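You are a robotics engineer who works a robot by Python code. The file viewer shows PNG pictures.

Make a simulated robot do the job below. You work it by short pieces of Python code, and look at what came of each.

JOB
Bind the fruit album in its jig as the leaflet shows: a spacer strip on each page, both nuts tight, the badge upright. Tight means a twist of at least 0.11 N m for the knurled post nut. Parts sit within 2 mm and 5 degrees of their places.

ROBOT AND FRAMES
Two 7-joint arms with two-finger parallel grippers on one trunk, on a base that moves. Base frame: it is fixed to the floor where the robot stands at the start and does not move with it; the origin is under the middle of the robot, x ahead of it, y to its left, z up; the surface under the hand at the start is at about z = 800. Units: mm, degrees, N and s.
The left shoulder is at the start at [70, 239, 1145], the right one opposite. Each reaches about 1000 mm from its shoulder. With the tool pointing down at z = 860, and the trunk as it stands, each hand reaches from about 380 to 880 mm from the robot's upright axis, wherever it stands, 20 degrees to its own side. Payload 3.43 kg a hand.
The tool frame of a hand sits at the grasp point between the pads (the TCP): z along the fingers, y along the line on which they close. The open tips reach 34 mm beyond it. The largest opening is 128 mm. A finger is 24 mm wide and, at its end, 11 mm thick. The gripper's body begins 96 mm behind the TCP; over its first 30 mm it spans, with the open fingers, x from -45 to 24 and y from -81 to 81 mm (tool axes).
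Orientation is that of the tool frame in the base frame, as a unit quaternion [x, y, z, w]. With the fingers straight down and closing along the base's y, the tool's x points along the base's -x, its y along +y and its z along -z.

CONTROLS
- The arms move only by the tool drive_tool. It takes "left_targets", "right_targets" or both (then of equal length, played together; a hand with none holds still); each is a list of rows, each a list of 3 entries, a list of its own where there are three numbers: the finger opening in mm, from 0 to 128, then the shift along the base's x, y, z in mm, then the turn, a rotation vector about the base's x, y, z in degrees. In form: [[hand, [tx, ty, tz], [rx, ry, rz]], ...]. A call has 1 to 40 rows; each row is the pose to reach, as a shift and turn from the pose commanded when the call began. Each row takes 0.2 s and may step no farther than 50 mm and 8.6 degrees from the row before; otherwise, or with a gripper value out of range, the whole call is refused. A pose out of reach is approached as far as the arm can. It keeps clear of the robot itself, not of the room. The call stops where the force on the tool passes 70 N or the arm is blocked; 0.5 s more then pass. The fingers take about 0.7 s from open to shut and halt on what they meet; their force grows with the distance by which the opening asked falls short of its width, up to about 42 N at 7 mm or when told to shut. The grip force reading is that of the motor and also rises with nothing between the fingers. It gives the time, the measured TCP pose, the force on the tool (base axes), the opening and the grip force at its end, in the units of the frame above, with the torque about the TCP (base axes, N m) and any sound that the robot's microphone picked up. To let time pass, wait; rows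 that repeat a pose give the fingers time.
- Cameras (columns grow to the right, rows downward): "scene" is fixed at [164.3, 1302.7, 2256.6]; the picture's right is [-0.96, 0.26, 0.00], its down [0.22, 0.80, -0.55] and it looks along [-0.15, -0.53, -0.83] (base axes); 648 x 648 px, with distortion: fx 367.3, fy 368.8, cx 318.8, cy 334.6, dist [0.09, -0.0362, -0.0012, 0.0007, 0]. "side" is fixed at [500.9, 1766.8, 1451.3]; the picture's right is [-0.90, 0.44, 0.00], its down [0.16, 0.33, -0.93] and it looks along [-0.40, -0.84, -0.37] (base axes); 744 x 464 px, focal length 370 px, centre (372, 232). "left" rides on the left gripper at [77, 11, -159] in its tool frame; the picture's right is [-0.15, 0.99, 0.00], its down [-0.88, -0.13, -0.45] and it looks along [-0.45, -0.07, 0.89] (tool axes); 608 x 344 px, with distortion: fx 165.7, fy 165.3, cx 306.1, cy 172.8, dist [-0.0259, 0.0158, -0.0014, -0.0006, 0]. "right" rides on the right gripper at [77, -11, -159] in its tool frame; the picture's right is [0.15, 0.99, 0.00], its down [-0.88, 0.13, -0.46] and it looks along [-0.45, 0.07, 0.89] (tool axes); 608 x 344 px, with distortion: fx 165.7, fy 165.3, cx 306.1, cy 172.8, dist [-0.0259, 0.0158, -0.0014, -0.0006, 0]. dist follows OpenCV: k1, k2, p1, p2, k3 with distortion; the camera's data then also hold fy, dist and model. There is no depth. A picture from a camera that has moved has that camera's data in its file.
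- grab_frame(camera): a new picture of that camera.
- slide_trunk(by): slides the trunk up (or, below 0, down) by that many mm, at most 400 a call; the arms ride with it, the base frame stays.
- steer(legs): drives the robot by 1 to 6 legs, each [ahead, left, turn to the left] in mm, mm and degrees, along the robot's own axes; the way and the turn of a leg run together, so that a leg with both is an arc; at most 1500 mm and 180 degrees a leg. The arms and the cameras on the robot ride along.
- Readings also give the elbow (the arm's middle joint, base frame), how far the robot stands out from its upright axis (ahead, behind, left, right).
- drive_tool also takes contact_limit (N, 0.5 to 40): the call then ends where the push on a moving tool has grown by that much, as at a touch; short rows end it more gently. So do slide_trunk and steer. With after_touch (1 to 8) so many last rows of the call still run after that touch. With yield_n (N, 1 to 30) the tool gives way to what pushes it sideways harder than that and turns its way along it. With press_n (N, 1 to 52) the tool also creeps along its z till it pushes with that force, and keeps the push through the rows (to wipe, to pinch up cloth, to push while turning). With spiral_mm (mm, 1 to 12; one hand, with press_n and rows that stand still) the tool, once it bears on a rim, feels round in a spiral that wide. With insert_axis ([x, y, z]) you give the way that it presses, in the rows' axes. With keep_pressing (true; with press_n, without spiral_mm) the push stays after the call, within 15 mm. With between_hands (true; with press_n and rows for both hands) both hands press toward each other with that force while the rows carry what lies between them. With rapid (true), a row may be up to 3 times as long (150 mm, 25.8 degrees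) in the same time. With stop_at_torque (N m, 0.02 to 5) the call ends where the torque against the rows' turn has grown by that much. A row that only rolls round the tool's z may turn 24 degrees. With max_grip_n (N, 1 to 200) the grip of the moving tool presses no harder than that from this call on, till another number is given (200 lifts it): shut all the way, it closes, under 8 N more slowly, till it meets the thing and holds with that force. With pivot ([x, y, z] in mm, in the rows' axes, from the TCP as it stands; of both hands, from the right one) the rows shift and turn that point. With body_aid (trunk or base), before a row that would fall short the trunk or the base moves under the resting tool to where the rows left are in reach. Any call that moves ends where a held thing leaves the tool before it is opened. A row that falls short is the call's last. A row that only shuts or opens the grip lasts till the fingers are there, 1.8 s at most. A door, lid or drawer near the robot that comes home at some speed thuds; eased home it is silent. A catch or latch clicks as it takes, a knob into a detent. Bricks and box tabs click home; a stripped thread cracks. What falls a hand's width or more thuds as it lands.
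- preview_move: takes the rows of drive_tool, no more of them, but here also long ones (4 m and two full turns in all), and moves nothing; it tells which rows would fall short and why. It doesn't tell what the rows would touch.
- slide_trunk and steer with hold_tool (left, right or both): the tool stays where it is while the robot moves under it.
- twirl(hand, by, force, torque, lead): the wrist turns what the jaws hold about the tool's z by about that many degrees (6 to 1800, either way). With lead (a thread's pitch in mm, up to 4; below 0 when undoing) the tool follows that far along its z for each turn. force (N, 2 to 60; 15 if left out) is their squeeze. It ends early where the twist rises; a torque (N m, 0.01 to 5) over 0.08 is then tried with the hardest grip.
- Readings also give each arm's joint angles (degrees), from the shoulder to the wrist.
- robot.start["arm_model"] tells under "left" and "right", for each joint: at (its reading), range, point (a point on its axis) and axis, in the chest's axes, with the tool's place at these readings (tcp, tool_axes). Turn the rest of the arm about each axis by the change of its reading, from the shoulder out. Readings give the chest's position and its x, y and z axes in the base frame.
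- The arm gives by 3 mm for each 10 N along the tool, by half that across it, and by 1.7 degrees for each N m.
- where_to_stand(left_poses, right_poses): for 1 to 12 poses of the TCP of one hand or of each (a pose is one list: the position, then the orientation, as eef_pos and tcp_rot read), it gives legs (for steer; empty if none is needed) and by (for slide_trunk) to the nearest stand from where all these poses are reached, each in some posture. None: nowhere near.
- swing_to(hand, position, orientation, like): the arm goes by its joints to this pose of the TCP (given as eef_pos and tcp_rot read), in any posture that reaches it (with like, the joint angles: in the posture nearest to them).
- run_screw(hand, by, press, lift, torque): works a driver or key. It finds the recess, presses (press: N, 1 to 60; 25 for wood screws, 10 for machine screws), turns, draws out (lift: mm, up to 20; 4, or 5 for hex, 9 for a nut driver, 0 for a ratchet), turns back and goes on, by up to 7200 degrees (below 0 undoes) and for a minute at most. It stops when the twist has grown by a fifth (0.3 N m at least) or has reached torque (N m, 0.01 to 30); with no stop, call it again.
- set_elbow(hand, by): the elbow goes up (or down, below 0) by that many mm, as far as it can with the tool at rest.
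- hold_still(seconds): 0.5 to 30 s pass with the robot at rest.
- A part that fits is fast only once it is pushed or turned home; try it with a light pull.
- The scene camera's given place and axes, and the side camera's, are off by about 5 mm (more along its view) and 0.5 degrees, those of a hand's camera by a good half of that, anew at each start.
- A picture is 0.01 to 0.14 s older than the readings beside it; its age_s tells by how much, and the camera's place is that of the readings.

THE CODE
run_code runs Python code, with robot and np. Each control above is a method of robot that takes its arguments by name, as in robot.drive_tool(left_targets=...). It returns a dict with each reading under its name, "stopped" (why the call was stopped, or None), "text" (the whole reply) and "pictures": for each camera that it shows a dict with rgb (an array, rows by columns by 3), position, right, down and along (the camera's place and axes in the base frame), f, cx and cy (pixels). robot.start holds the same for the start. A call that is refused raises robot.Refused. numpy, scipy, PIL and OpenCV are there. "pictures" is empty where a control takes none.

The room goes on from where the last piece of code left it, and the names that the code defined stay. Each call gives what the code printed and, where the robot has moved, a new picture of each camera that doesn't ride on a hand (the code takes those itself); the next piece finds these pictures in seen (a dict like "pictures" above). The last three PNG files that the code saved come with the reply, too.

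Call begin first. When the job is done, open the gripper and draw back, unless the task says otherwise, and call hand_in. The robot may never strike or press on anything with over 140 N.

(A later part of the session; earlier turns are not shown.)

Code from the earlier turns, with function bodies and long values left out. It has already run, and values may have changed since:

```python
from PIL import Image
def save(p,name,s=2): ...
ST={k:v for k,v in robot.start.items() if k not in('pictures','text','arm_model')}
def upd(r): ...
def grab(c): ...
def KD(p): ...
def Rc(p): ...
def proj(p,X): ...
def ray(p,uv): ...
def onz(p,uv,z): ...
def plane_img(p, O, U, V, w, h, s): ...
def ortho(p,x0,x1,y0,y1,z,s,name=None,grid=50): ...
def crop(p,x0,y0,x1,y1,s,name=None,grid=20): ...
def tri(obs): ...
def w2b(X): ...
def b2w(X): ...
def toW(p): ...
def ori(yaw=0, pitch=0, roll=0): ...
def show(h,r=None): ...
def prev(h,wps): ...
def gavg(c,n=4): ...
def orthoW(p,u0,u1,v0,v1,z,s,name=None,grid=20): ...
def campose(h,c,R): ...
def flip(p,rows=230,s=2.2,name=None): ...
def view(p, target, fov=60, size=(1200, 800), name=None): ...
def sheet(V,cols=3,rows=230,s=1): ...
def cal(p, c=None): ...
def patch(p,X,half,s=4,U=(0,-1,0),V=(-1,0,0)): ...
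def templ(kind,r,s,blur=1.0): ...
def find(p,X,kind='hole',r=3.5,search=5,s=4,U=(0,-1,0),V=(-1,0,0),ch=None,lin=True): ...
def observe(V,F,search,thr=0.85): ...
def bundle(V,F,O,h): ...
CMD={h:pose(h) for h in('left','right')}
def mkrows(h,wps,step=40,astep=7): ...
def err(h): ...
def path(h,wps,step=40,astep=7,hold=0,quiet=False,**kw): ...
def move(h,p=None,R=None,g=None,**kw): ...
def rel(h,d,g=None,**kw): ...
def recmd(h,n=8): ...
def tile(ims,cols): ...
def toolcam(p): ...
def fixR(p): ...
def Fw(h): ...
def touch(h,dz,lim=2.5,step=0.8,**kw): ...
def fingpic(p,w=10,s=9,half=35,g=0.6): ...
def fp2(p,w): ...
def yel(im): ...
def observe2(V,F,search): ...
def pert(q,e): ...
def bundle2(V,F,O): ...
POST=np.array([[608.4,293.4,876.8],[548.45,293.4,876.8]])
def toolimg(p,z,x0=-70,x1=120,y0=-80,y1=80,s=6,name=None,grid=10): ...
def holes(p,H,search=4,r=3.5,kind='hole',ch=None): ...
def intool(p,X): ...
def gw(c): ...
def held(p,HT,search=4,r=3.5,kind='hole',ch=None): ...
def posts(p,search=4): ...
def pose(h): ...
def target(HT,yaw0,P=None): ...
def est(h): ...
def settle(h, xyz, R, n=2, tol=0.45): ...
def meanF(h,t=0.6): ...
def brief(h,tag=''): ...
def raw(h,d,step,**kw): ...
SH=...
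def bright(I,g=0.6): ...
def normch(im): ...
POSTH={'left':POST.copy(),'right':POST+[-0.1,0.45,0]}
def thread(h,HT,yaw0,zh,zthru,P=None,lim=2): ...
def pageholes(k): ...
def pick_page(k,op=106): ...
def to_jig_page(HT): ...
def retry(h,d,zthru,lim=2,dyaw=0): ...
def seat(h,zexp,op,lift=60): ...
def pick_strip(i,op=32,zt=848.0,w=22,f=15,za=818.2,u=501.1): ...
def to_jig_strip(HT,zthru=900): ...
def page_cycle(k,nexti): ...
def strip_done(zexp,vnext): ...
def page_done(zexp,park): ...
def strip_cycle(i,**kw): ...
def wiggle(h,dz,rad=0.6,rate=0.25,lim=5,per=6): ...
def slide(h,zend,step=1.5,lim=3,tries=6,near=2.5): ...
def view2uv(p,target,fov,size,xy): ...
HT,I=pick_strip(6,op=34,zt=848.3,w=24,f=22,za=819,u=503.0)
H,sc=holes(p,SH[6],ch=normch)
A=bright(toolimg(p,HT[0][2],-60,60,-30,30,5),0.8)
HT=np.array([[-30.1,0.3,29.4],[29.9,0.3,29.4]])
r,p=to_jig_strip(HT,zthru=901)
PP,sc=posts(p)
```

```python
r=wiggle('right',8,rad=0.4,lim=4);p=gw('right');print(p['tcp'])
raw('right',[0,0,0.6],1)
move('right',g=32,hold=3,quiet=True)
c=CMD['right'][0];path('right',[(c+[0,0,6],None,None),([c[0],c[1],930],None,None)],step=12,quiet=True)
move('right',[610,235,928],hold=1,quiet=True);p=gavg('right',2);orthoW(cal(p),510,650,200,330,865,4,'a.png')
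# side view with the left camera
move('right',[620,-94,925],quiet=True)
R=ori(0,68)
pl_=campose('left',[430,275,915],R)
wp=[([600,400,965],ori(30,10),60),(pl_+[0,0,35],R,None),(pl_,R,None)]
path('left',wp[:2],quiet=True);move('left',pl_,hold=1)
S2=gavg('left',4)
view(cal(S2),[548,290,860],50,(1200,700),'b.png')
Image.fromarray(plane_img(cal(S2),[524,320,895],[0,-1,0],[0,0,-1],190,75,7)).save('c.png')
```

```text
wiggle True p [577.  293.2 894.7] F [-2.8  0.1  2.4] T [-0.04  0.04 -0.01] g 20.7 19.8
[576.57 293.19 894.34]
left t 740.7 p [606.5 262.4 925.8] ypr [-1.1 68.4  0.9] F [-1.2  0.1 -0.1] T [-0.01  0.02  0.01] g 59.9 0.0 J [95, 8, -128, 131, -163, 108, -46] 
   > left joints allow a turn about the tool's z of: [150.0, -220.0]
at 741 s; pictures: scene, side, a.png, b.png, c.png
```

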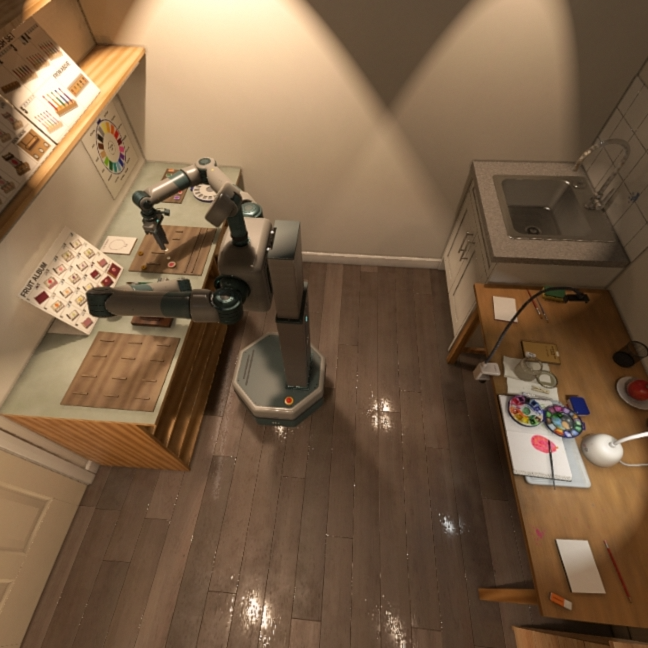

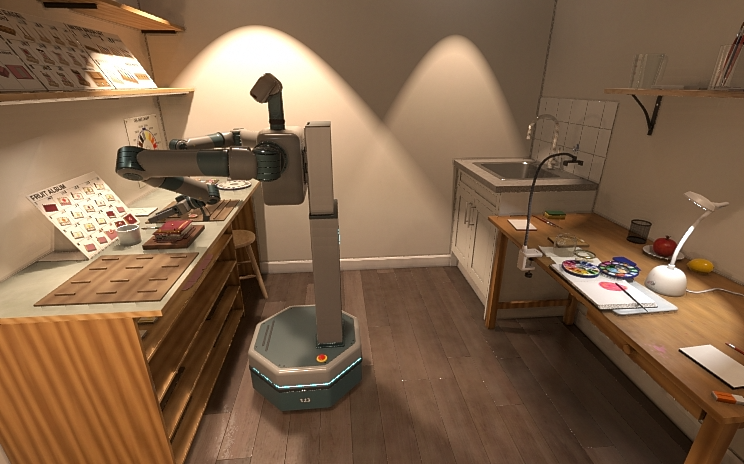

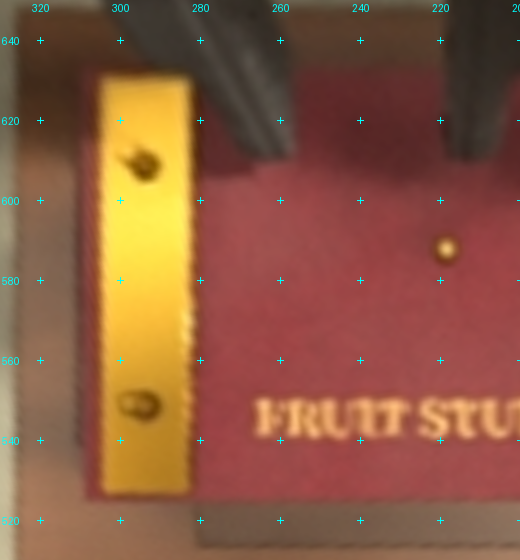

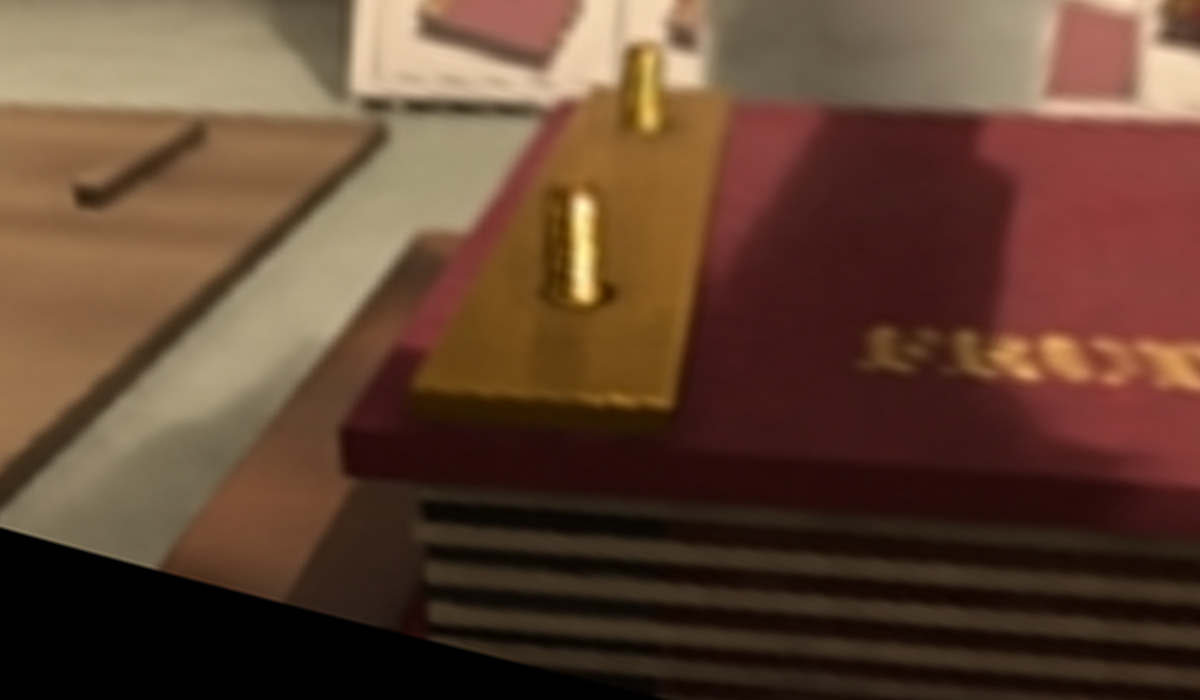

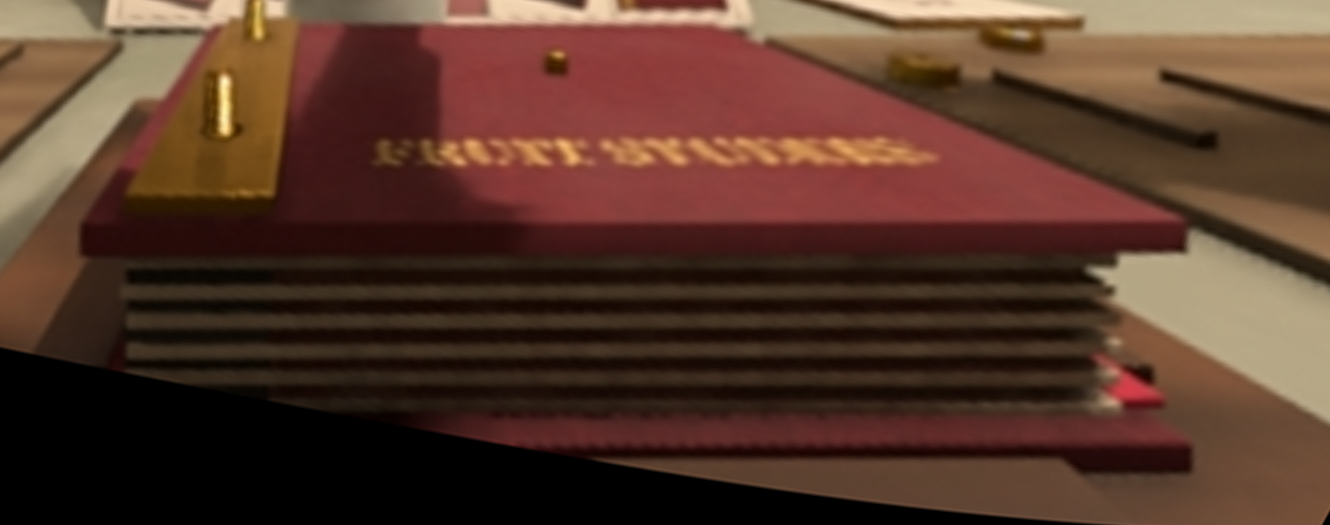

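```python
path('left',[(pl_+[0,0,40],R,None),([600,400,970],ori(30,10),None),([600,620,950],ori(90),None)],quiet=True)
W=[np.array([631.05,-94.5,810.8]),np.array([661.1,-152.9,810.8])]
def ringT(p,X,r=(3.3,8.5),search=4):
    H,sc=holes(p,[X],search,r,'ring'); return intool(p,H)[0],sc[0]
def over(X,R,z,op,fn,goal=(0,0.3),tol=0.45,n=4):
    c=CMD['right'][0]
    path('right',[([X[0],X[1],max(c[2],z+25)],R,op),([X[0],X[1],z+10],None,None)],quiet=True,step=35)
    settle('right',[X[0],X[1],z],R,n=1)
    for i in range(n):
        p=gavg('right',2);T,sc=fn(p,X);d=T[:2]-goal;print('  see',T.round(2),sc,np.degrees((p['R']*R.inv()).as_rotvec()).round(2))
        assert sc>0.7
        if np.abs(d).max()<tol or i==n-1: break
        move('right',CMD['right'][0]+0.8*R.apply([d[0],d[1],0]),hold=1,quiet=True)
    return p,T
p,T=over(W[0],ori(0),850,26,ringT)
bright(toolimg(p,T[2],-30,30,-35,35,9)).save('a.png')
```

```text
off [ 0.58 -2.76 -1.84] [-0.03  0.32  0.13]
  see [ 0.95 -0.11 39.39] 0.9 [ 0.03 -0.07 -0.3 ]
  see [ 0.2  -0.31 39.3 ] 0.9 [ 0.09 -0.15 -0.39]
  see [ 0.01 -0.27 39.28] 0.9 [ 0.09 -0.13 -0.39]
  see [-0.17  0.69 39.78] 0.91 [ 0.04 -0.14 -0.34]
at 751 s; pictures: scene, side, a.png
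```

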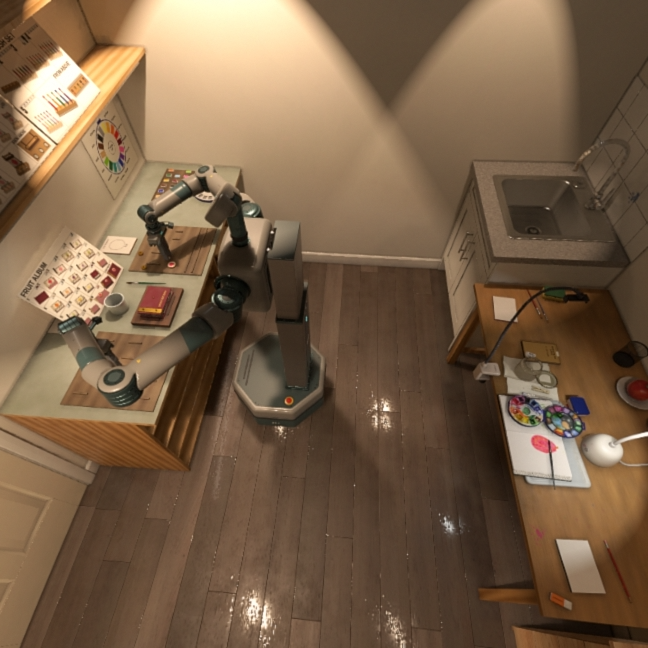

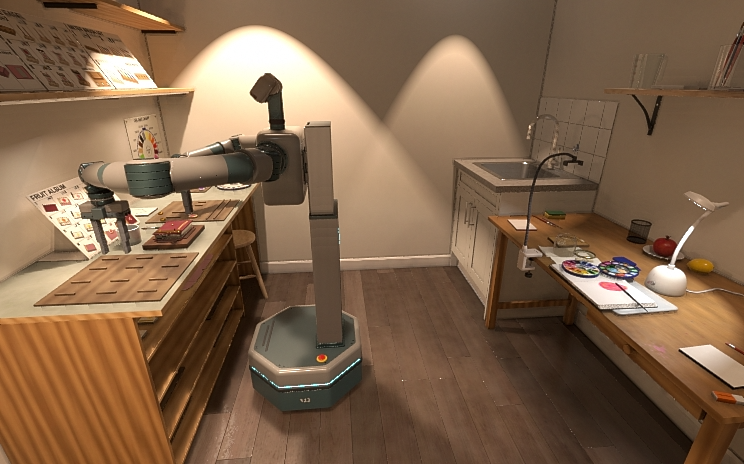

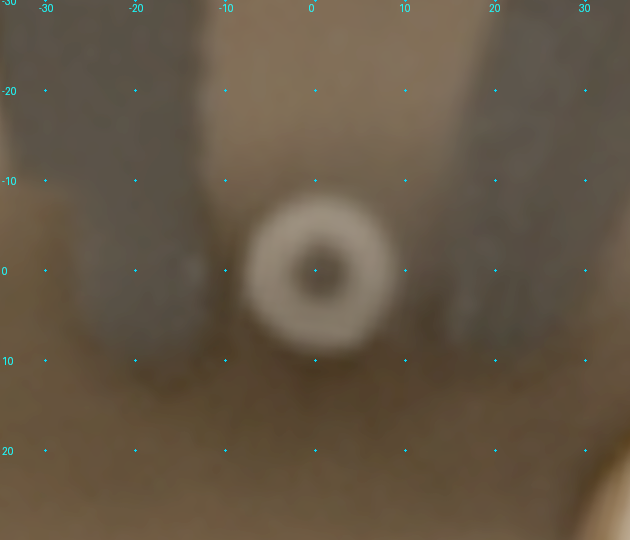

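```python
def pinch_flat(X,fn,w,f,back=0.0):
    r=raw('right',[0,0,-12],0.6,contact_limit=2);brief('right','touch '+str(bool(r['stopped'])))
    assert r['stopped']
    if back: raw('right',[0,0,back],1)
    move('right',g=max(w-14,0),max_grip_n=f,hold=6,quiet=True);brief('right','shut')
    p=gavg('right',2);T,sc=fn(p,X);print(T,sc,p['tcp'])
    A=bright(toolimg(p,T[2],-30,30,-35,35,8))
    rel('right',[0,0,20],step=4,hold=1,quiet=True);brief('right','up')
    p=gavg('right',3)
    return T,p,tile([A,bright(toolimg(p,T[2],-30,30,-35,35,8))],2)
T,p,I=pinch_flat(W[0],ringT,17,10);I.save('a.png')
print(held(p,[T],r=(3.3,8.5),kind='ring'))
```

```text
touch True p [630.2 -96.2 842.5] F [ 0.1 -0.1  0.6] T [-0.02  0.    0.05] g 25.8 0.0
   shut p [629.9 -95.7 842.7] F [ 0.1 -0.1  0.9] T [-0.01 -0.05 -0.01] g 3.9 0.0
[-0.65  1.54 31.25] 0.04 [630.87 -94.8  842.05]
   up p [631.8 -95.7 862.8] F [-0.2 -0.3 -1.1] T [-0.04 -0.01  0.  ] g 3.9 0.1
(array([[nan, nan, nan]]), [0])
at 759 s; pictures: scene, side, a.png
```

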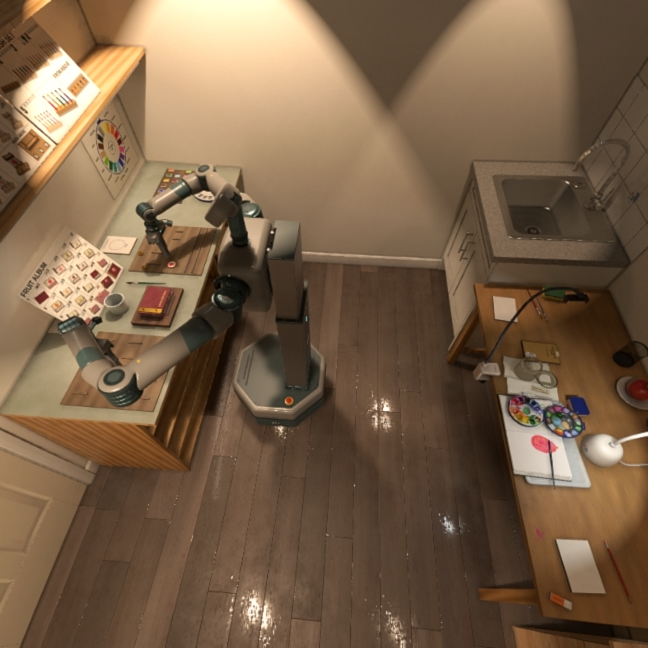

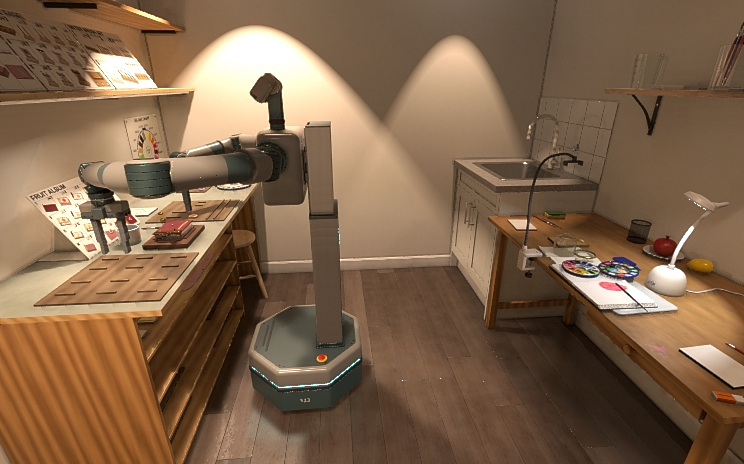

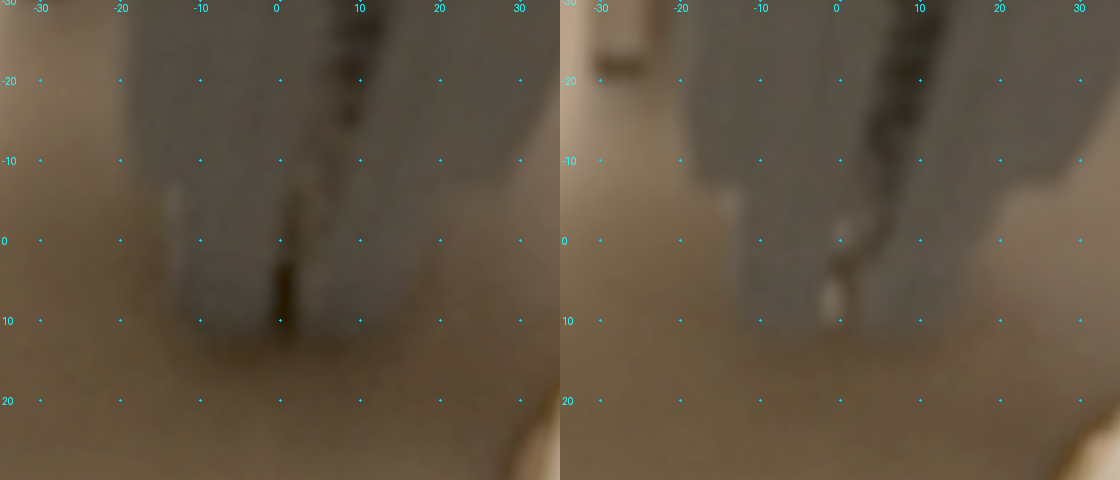

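```python
p0=gavg('right',3)
rel('right',[0,0,15],step=5,quiet=True)
p1=gavg('right',3)
rel('right',[45,0,5],step=15,hold=1,quiet=True)
p=gavg('right',3)
bright(orthoW(cal(p),570,700,-180,-20,810,7,grid=10)).save('a.png')
tile([bright(toolimg(q,31,-30,30,-25,25,8)) for q in(p0,p1,p)],3).save('b.png')
```

```text
at 761 s; pictures: scene, side, a.png, b.png
```

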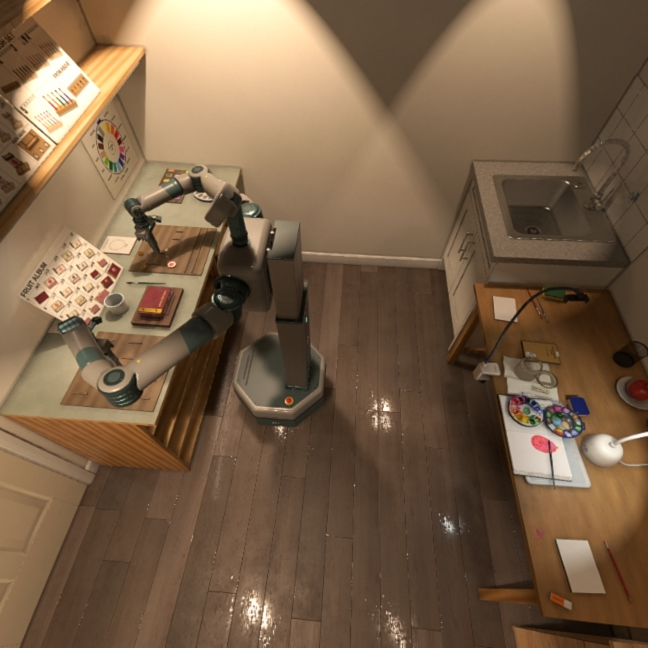

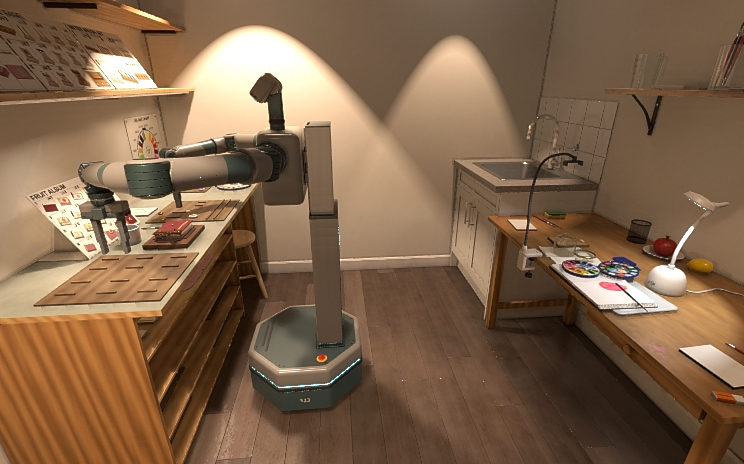

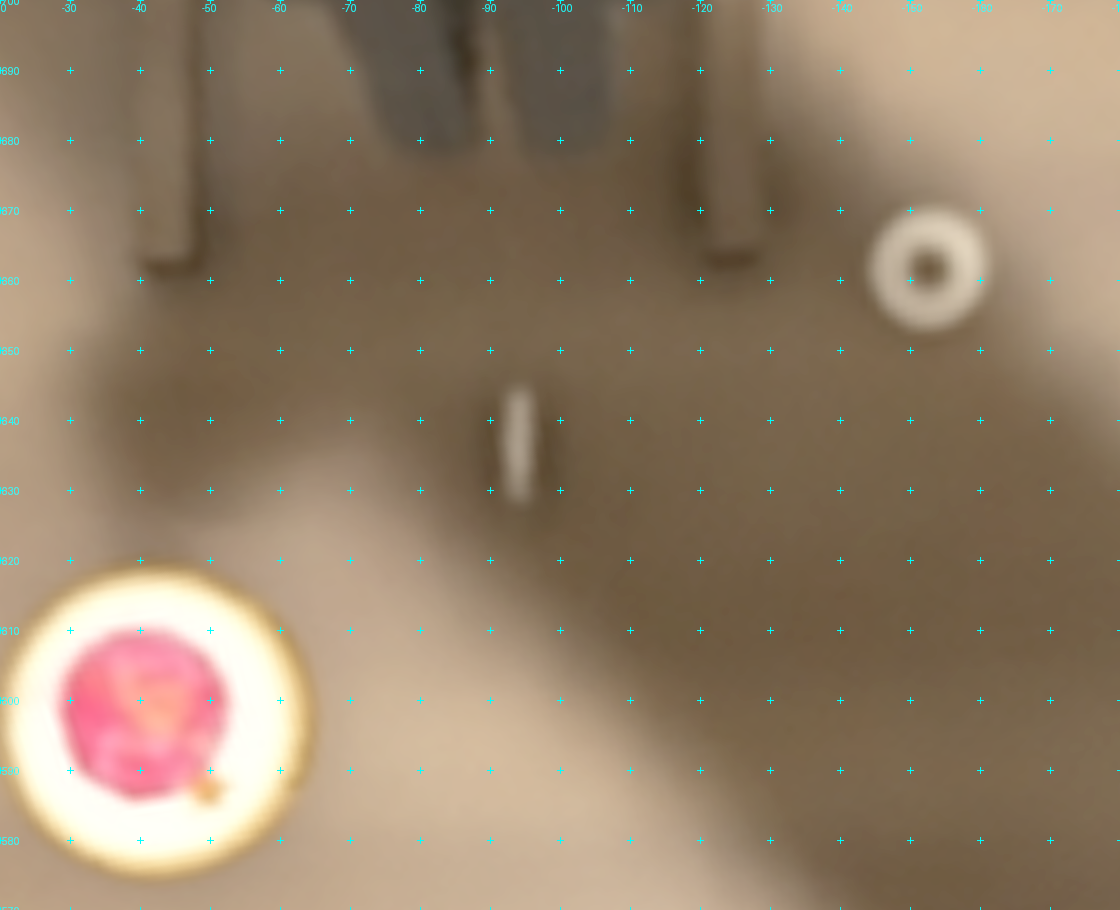

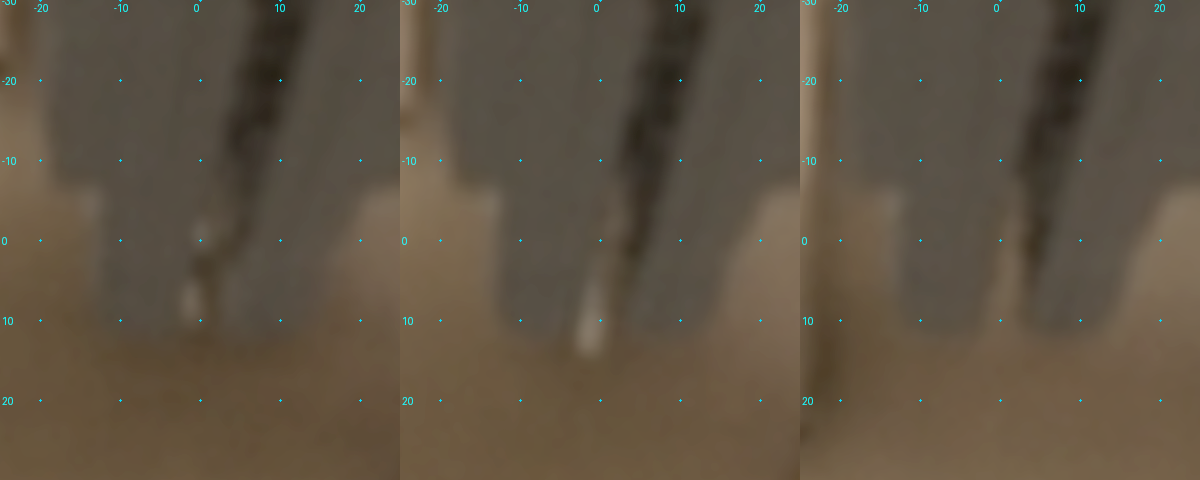

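```python
move('right',[635.5,-112,882],ori(0),quiet=True)
settle('right',[635.5,-112,866],ori(0),n=1)
r=raw('right',[0,0,-11.5],2,contact_limit=2);brief('right',bool(r['stopped']))
r=raw('right',[0,12,0],1,hold=4);brief('right',bool(r['stopped']))
rel('right',[0,0,25],step=8,quiet=True)
move('right',[680,-94,882],hold=2)
p=gavg('right',3)
bright(orthoW(cal(p),570,700,-180,-20,810.8,6,grid=10)).save('a.png')
```

```text
off [-0.    0.18 -1.06] [ 0.08  0.18 -0.29]
   False p [ 636.9 -112.1  854.3] F [ 0.5  0.1 -0.5] T [ 0.03 -0.01  0.01] g 3.9 0.1
   False p [ 636.5 -100.7  855.9] F [-0.6 -0.2 -1. ] T [ 0.03 -0.04 -0.01] g 3.9 0.0
right t 771.5 p [680.8 -92.3 882.2] ypr [0.2 0.3 0.1] F [-0.4  0.6  0.4] T [-0.02 -0.02  0.04] g 3.9 0.1 J [83, 48, -89, 92, -95, 86, -136] 
   > right joints allow a turn about the tool's z of: [310.0, -30.0]
at 771 s; pictures: scene, side, a.png
```

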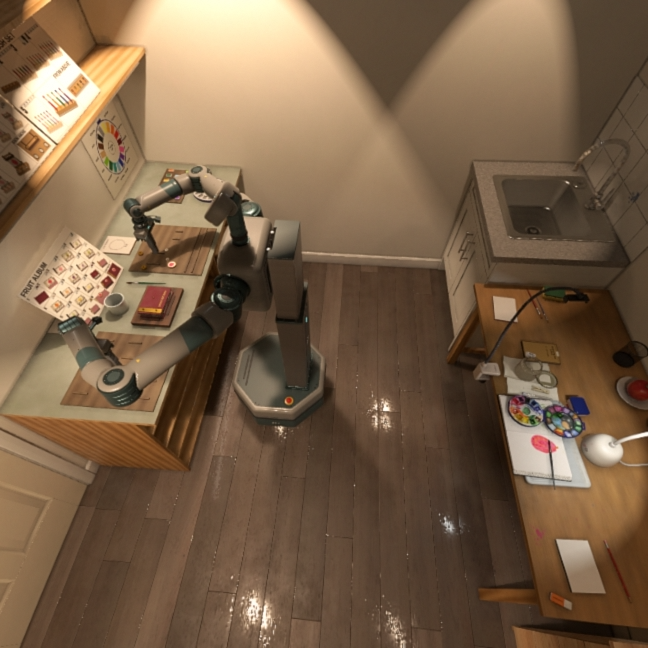

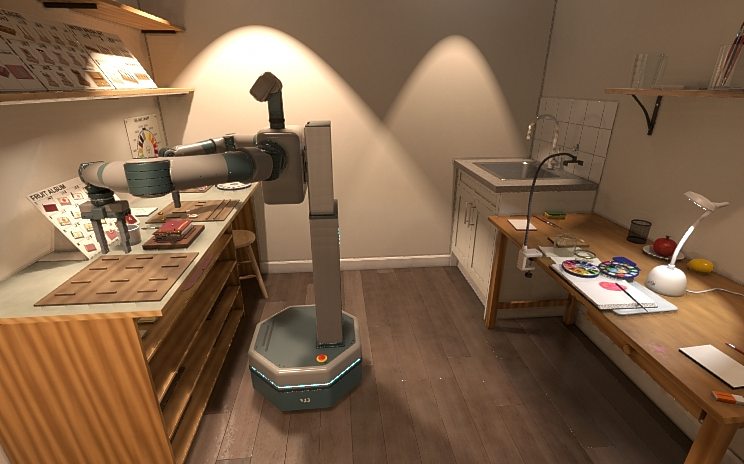

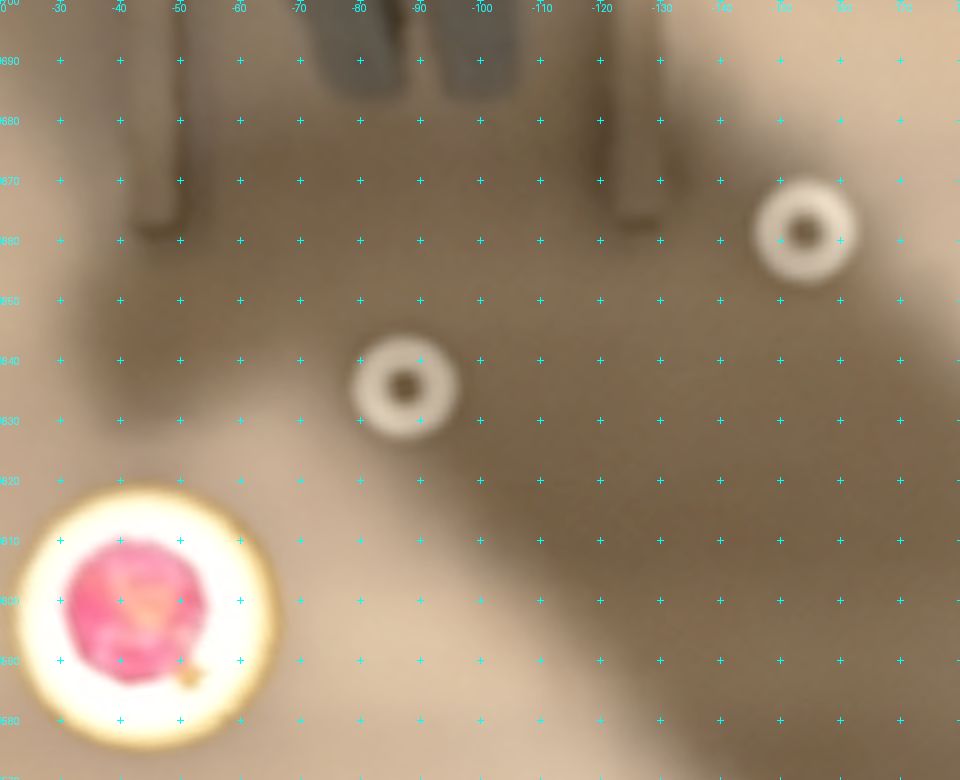

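```python
W[0]=np.array([635.3,-86.5,810.8])
p,T=over(W[0],ori(0),850,23,ringT)
r=raw('right',[0,0,-12],0.6,contact_limit=2);brief('right','touch '+str(bool(r['stopped'])))
raw('right',[0,0,-0.6],1);print(meanF('right'))
p=gavg('right',2);T,sc=ringT(p,W[0]);print(T,sc);A=bright(toolimg(p,T[2],-25,25,-30,30,8))
r=move('right',g=15,max_grip_n=3.5,hold=7)
p=gavg('right',3);print(ringT(p,W[0]));tile([A,bright(toolimg(p,T[2],-25,25,-30,30,8))],2).save('a.png')
```

```text
off [0.87 0.98 0.49] [ 0.01 -0.29  0.2 ]
  see [ 1.16  0.12 38.77] 0.88 [ 0.07 -0.27  0.22]
  see [-0.32  0.32 39.11] 0.86 [-0.01 -0.31  0.21]
   touch True p [634.6 -86.1 842.3] F [-0.2  0.2 -0.4] T [-0.04 -0.04  0.01] g 22.9 0.1
[-0.07 -0.67  2.7 ]
[ 0.33  0.65 29.73] 0.82
right t 781.5 p [633.8 -87.3 842.1] ypr [-0.1  0.1  0. ] F [-0.4 -0.8  2.5] T [0.01 0.03 0.  ] g 15.0 0.2 J [79, 52, -90, 101, -99, 83, -130] 
   > right joints allow a turn about the tool's z of: [300.0, -40.0]
(array([-0.89,  0.56, 31.79]), 0.66)
at 782 s; pictures: scene, side, a.png
```

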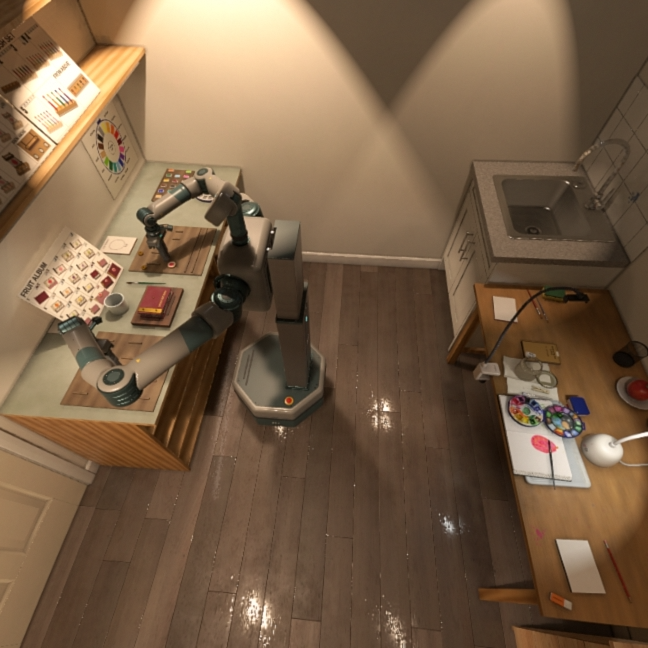

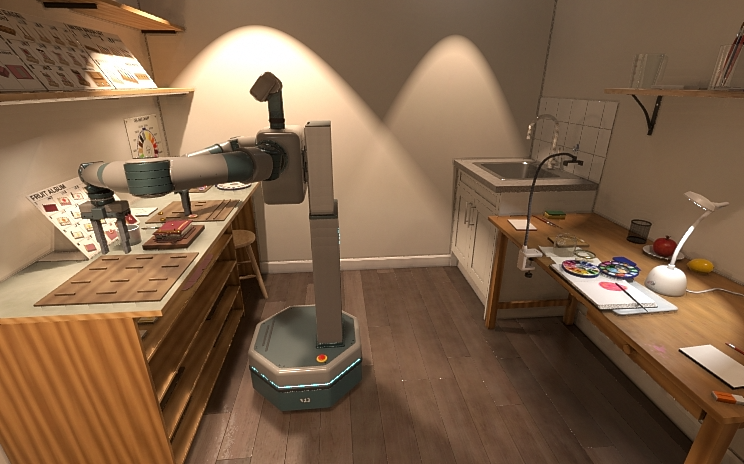

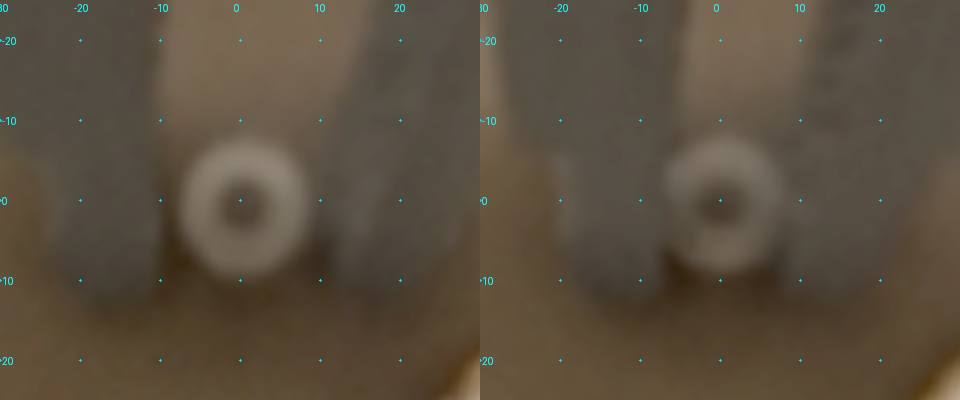

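```python
r=move('right',g=11.5,max_grip_n=3.5,hold=7)
p=gavg('right',3);print(ringT(p,W[0]));A=bright(toolimg(p,31,-25,25,-30,30,8))
if ST['right_grip_width']>13.5:
    rel('right',[0,0,6],step=1.5,hold=1)
    p=gavg('right',3);tile([A,bright(toolimg(p,31,-25,25,-30,30,8))],2).save('a.png')
else: A.save('a.png')
```

```text
right t 783.3 p [633.9 -87.4 842.1] ypr [-0.3 -0.2 -0. ] F [-1.9  0.   3.3] T [0.01 0.   0.03] g 14.6 4.7 J [79, 52, -90, 101, -99, 83, -130] 
   > right joints allow a turn about the tool's z of: [300.0, -40.0]
(array([-0.38,  0.14, 30.57]), 0.64)
right t 784.5 p [635.6 -87.2 847.6] ypr [-0.3 -0.1 -0. ] F [-0.1 -0.3 -0.3] T [-0.01 -0.01 -0.02] g 14.6 4.7 J [79, 52, -89, 101, -98, 84, -130] 
   > right joints allow a turn about the tool's z of: [300.0, -40.0]
at 784 s; pictures: scene, side, a.png
```

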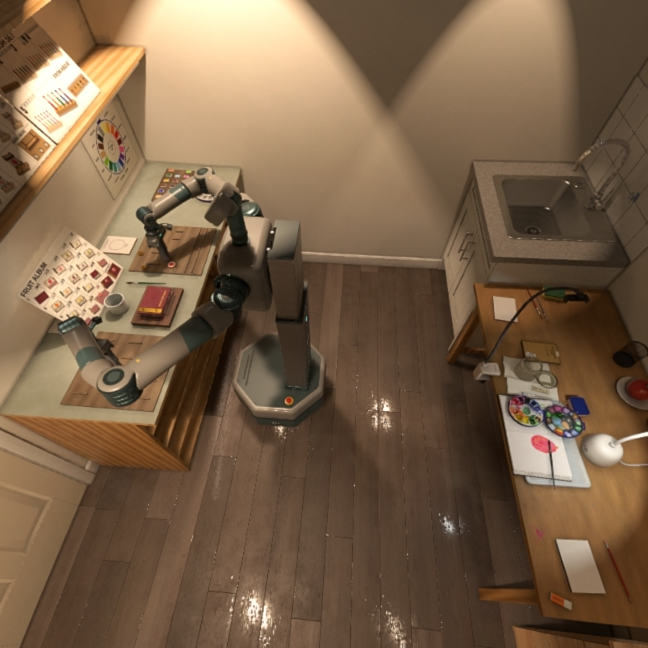

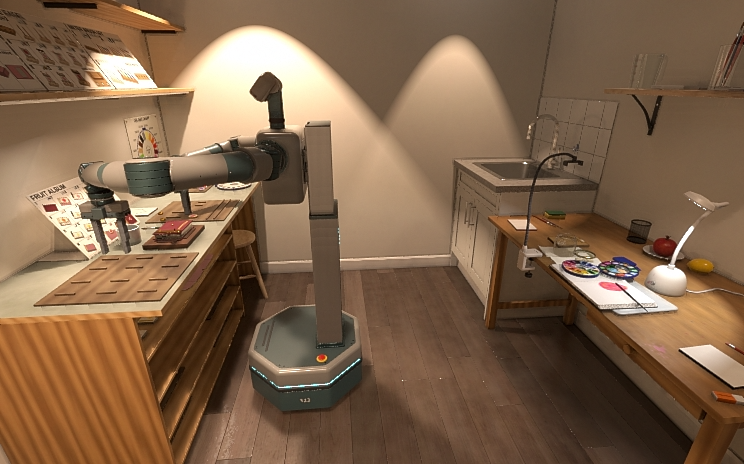

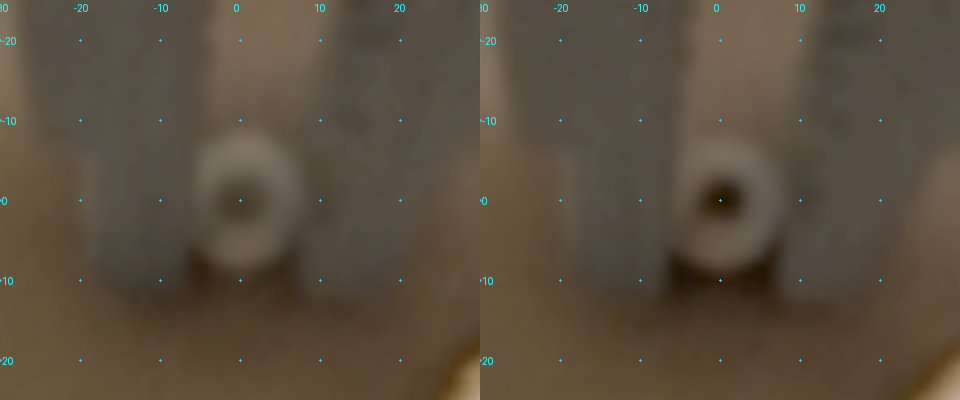

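```python
c=CMD['right'][0]
path('right',[(c+[0,0,20],None,None),([c[0],c[1],925],None,None),([625,293.3,925],ori(0),None)],step=22,quiet=True)
settle('right',[625,293.3,914],ori(0),n=1)
p=gavg('right',4);brief('right');print(p['tcp'],posts(p))
STUD=np.array([587.3,217.5,865.0])
print(holes(p,[STUD],4,2.0,'disc',yel))
bright(toolimg(p,p['tcp'][2]-876.8,-20,95,-90,30,8),0.8).save('a.png')
```

```text
off [0.87 0.7  0.08] [-0.06 -0.07 -0.15]
    p [625.  292.7 914.4] F [ 0.2 -0.2 -0.1] T [-0.03  0.01  0.01] g 14.6 4.3
[626.5  292.02 914.55] (array([[608.96, 293.56, 876.8 ],
       [   nan,    nan,    nan]]), [0.37, 0])
(array([[588.58, 216.43, 865.  ]]), [0.99])
at 791 s; pictures: scene, side, a.png
```

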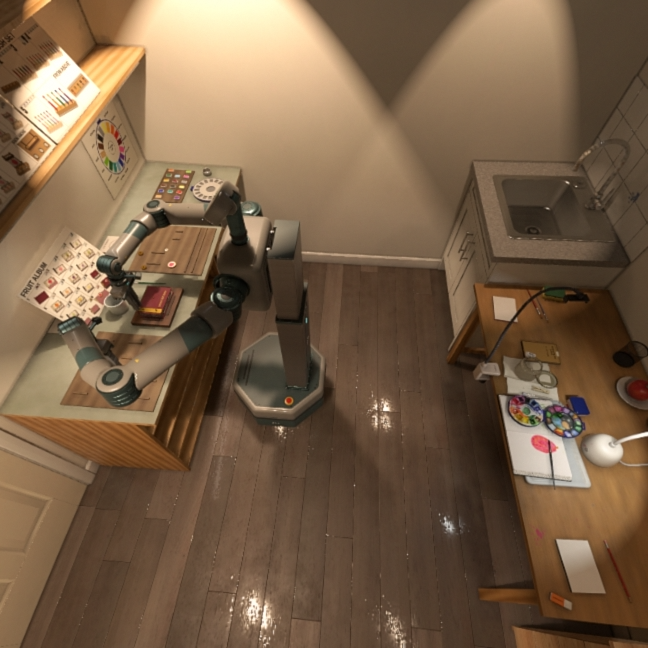

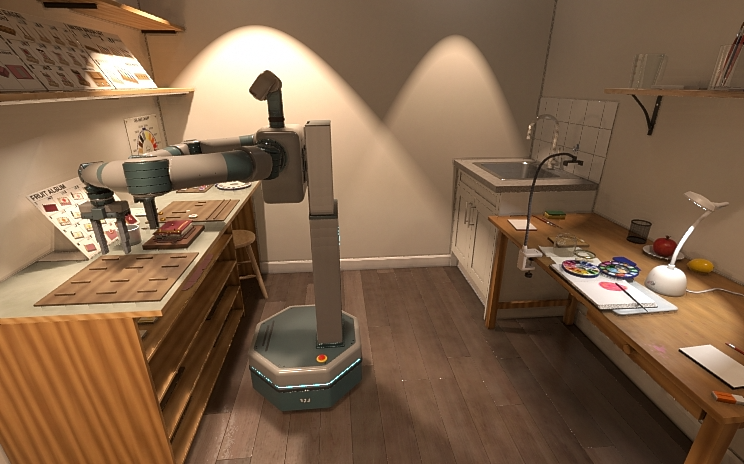

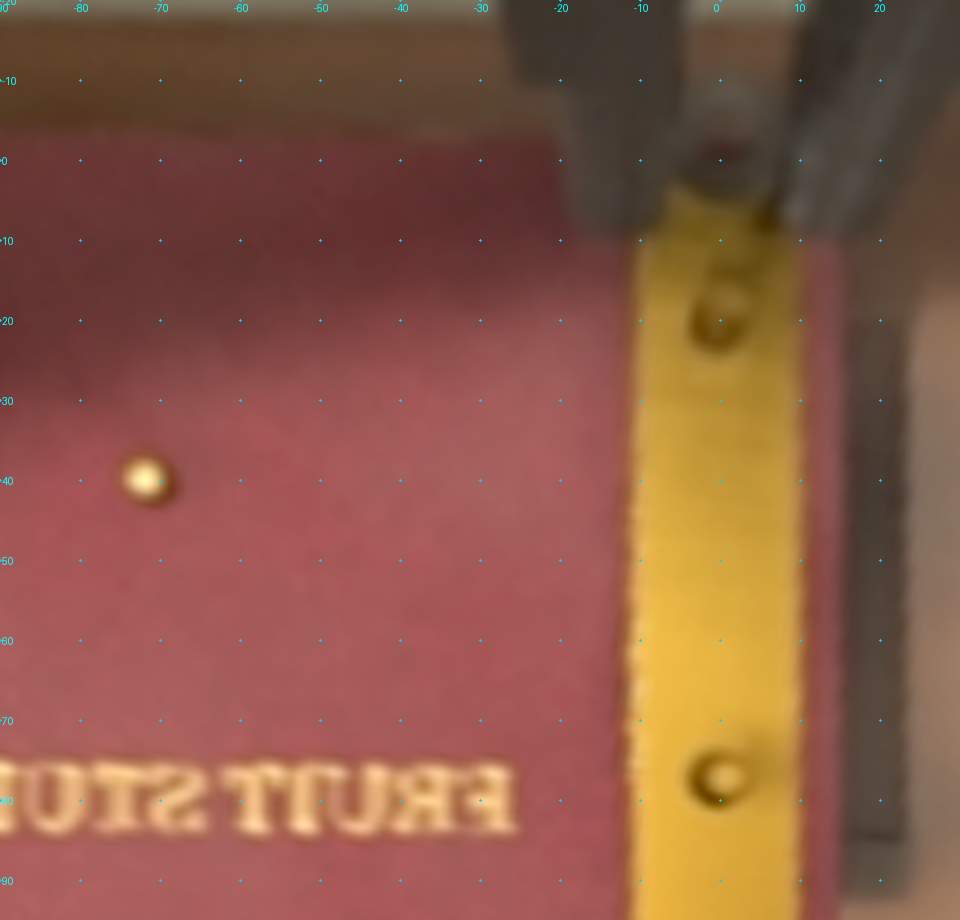

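```python
REL=[np.array([20.6,76.6]),np.array([-39.2,76.4])]
def studloc(p):
    H,sc=holes(p,[STUD],5,2.0,'disc',yel); assert sc[0]>0.8,sc
    return p['tcp'][:2]-H[0][:2]
def servo(i,hole,z,R=None,tol=0.3,n=6):
    R=ori(0) if R is None else R
    goal=REL[i]-R.apply([hole[0],hole[1],0])[:2]
    xy=STUD[:2]+goal
    move('right',[xy[0],xy[1],z],R,hold=1,quiet=True,step=15)
    for k in range(n):
        p=gavg('right',2);d=goal-studloc(p);dr=np.degrees((p['R']*R.inv()).as_rotvec());print('  servo',d,p['tcp'],dr)
        if np.abs(d).max()<tol or k==n-1: break
        move('right',CMD['right'][0]+[0.75*d[0],0.75*d[1],0],hold=1,quiet=True)
    return p,goal
p,goal=servo(0,(-0.3,0.3),913)
bright(toolimg(p,32,-20,25,-25,25,12),0.5).save('a.png')
```

```text
servo [0.05 0.4 ] [607.76 292.6  912.43] [-0.1   0.03 -0.21]
  servo [0.31 0.08] [607.72 292.75 912.48] [-0.11  0.07 -0.19]
  servo [0.22 0.05] [607.75 292.77 912.5 ] [-0.11  0.06 -0.18]
at 793 s; pictures: scene, side, a.png
```

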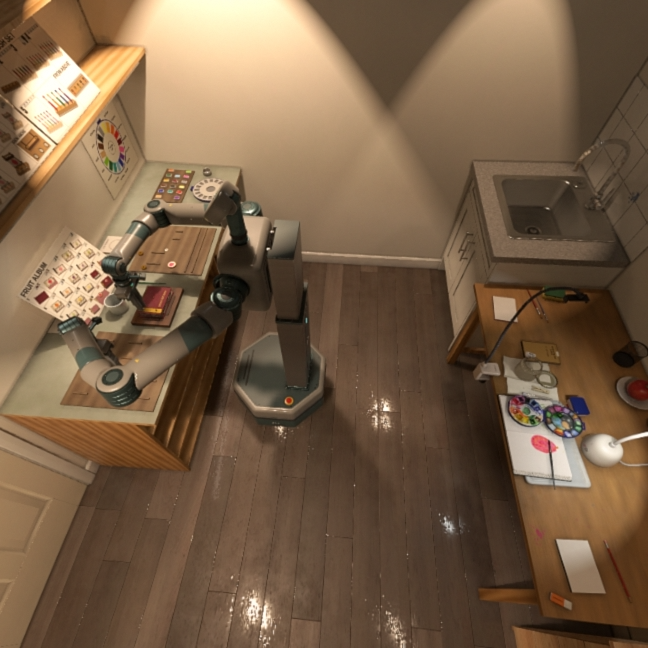

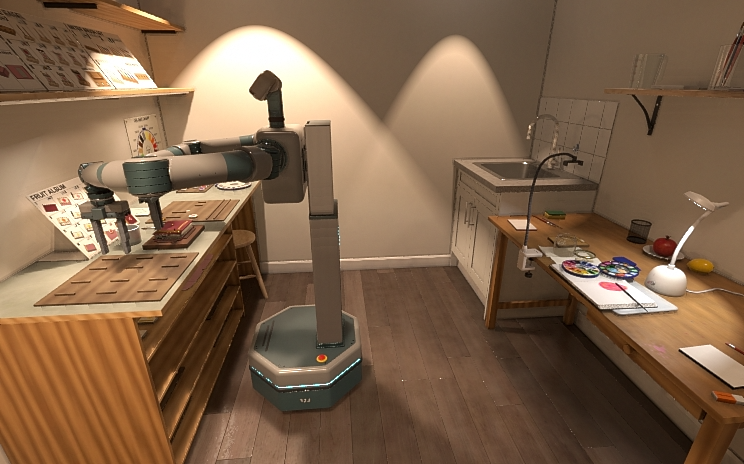

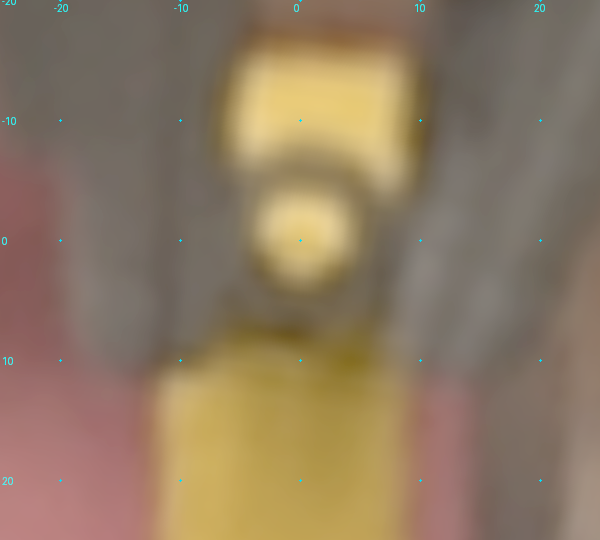

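```python
r=raw('right',[0.2,0,-8],0.5,contact_limit=1.5);brief('right',bool(r['stopped']))
p=gavg('right',3);print(goal-studloc(p),p['tcp'])
bright(toolimg(p,32,-20,25,-25,25,12),0.5).save('a.png')
```

```text
False p [606.4 292.5 904.9] F [ 0.5 -0.  -0.2] T [ 0.02  0.02 -0.01] g 14.6 5.0
[ 0.42 -0.06] [607.   293.75 904.14]
at 797 s; pictures: scene, side, a.png
```

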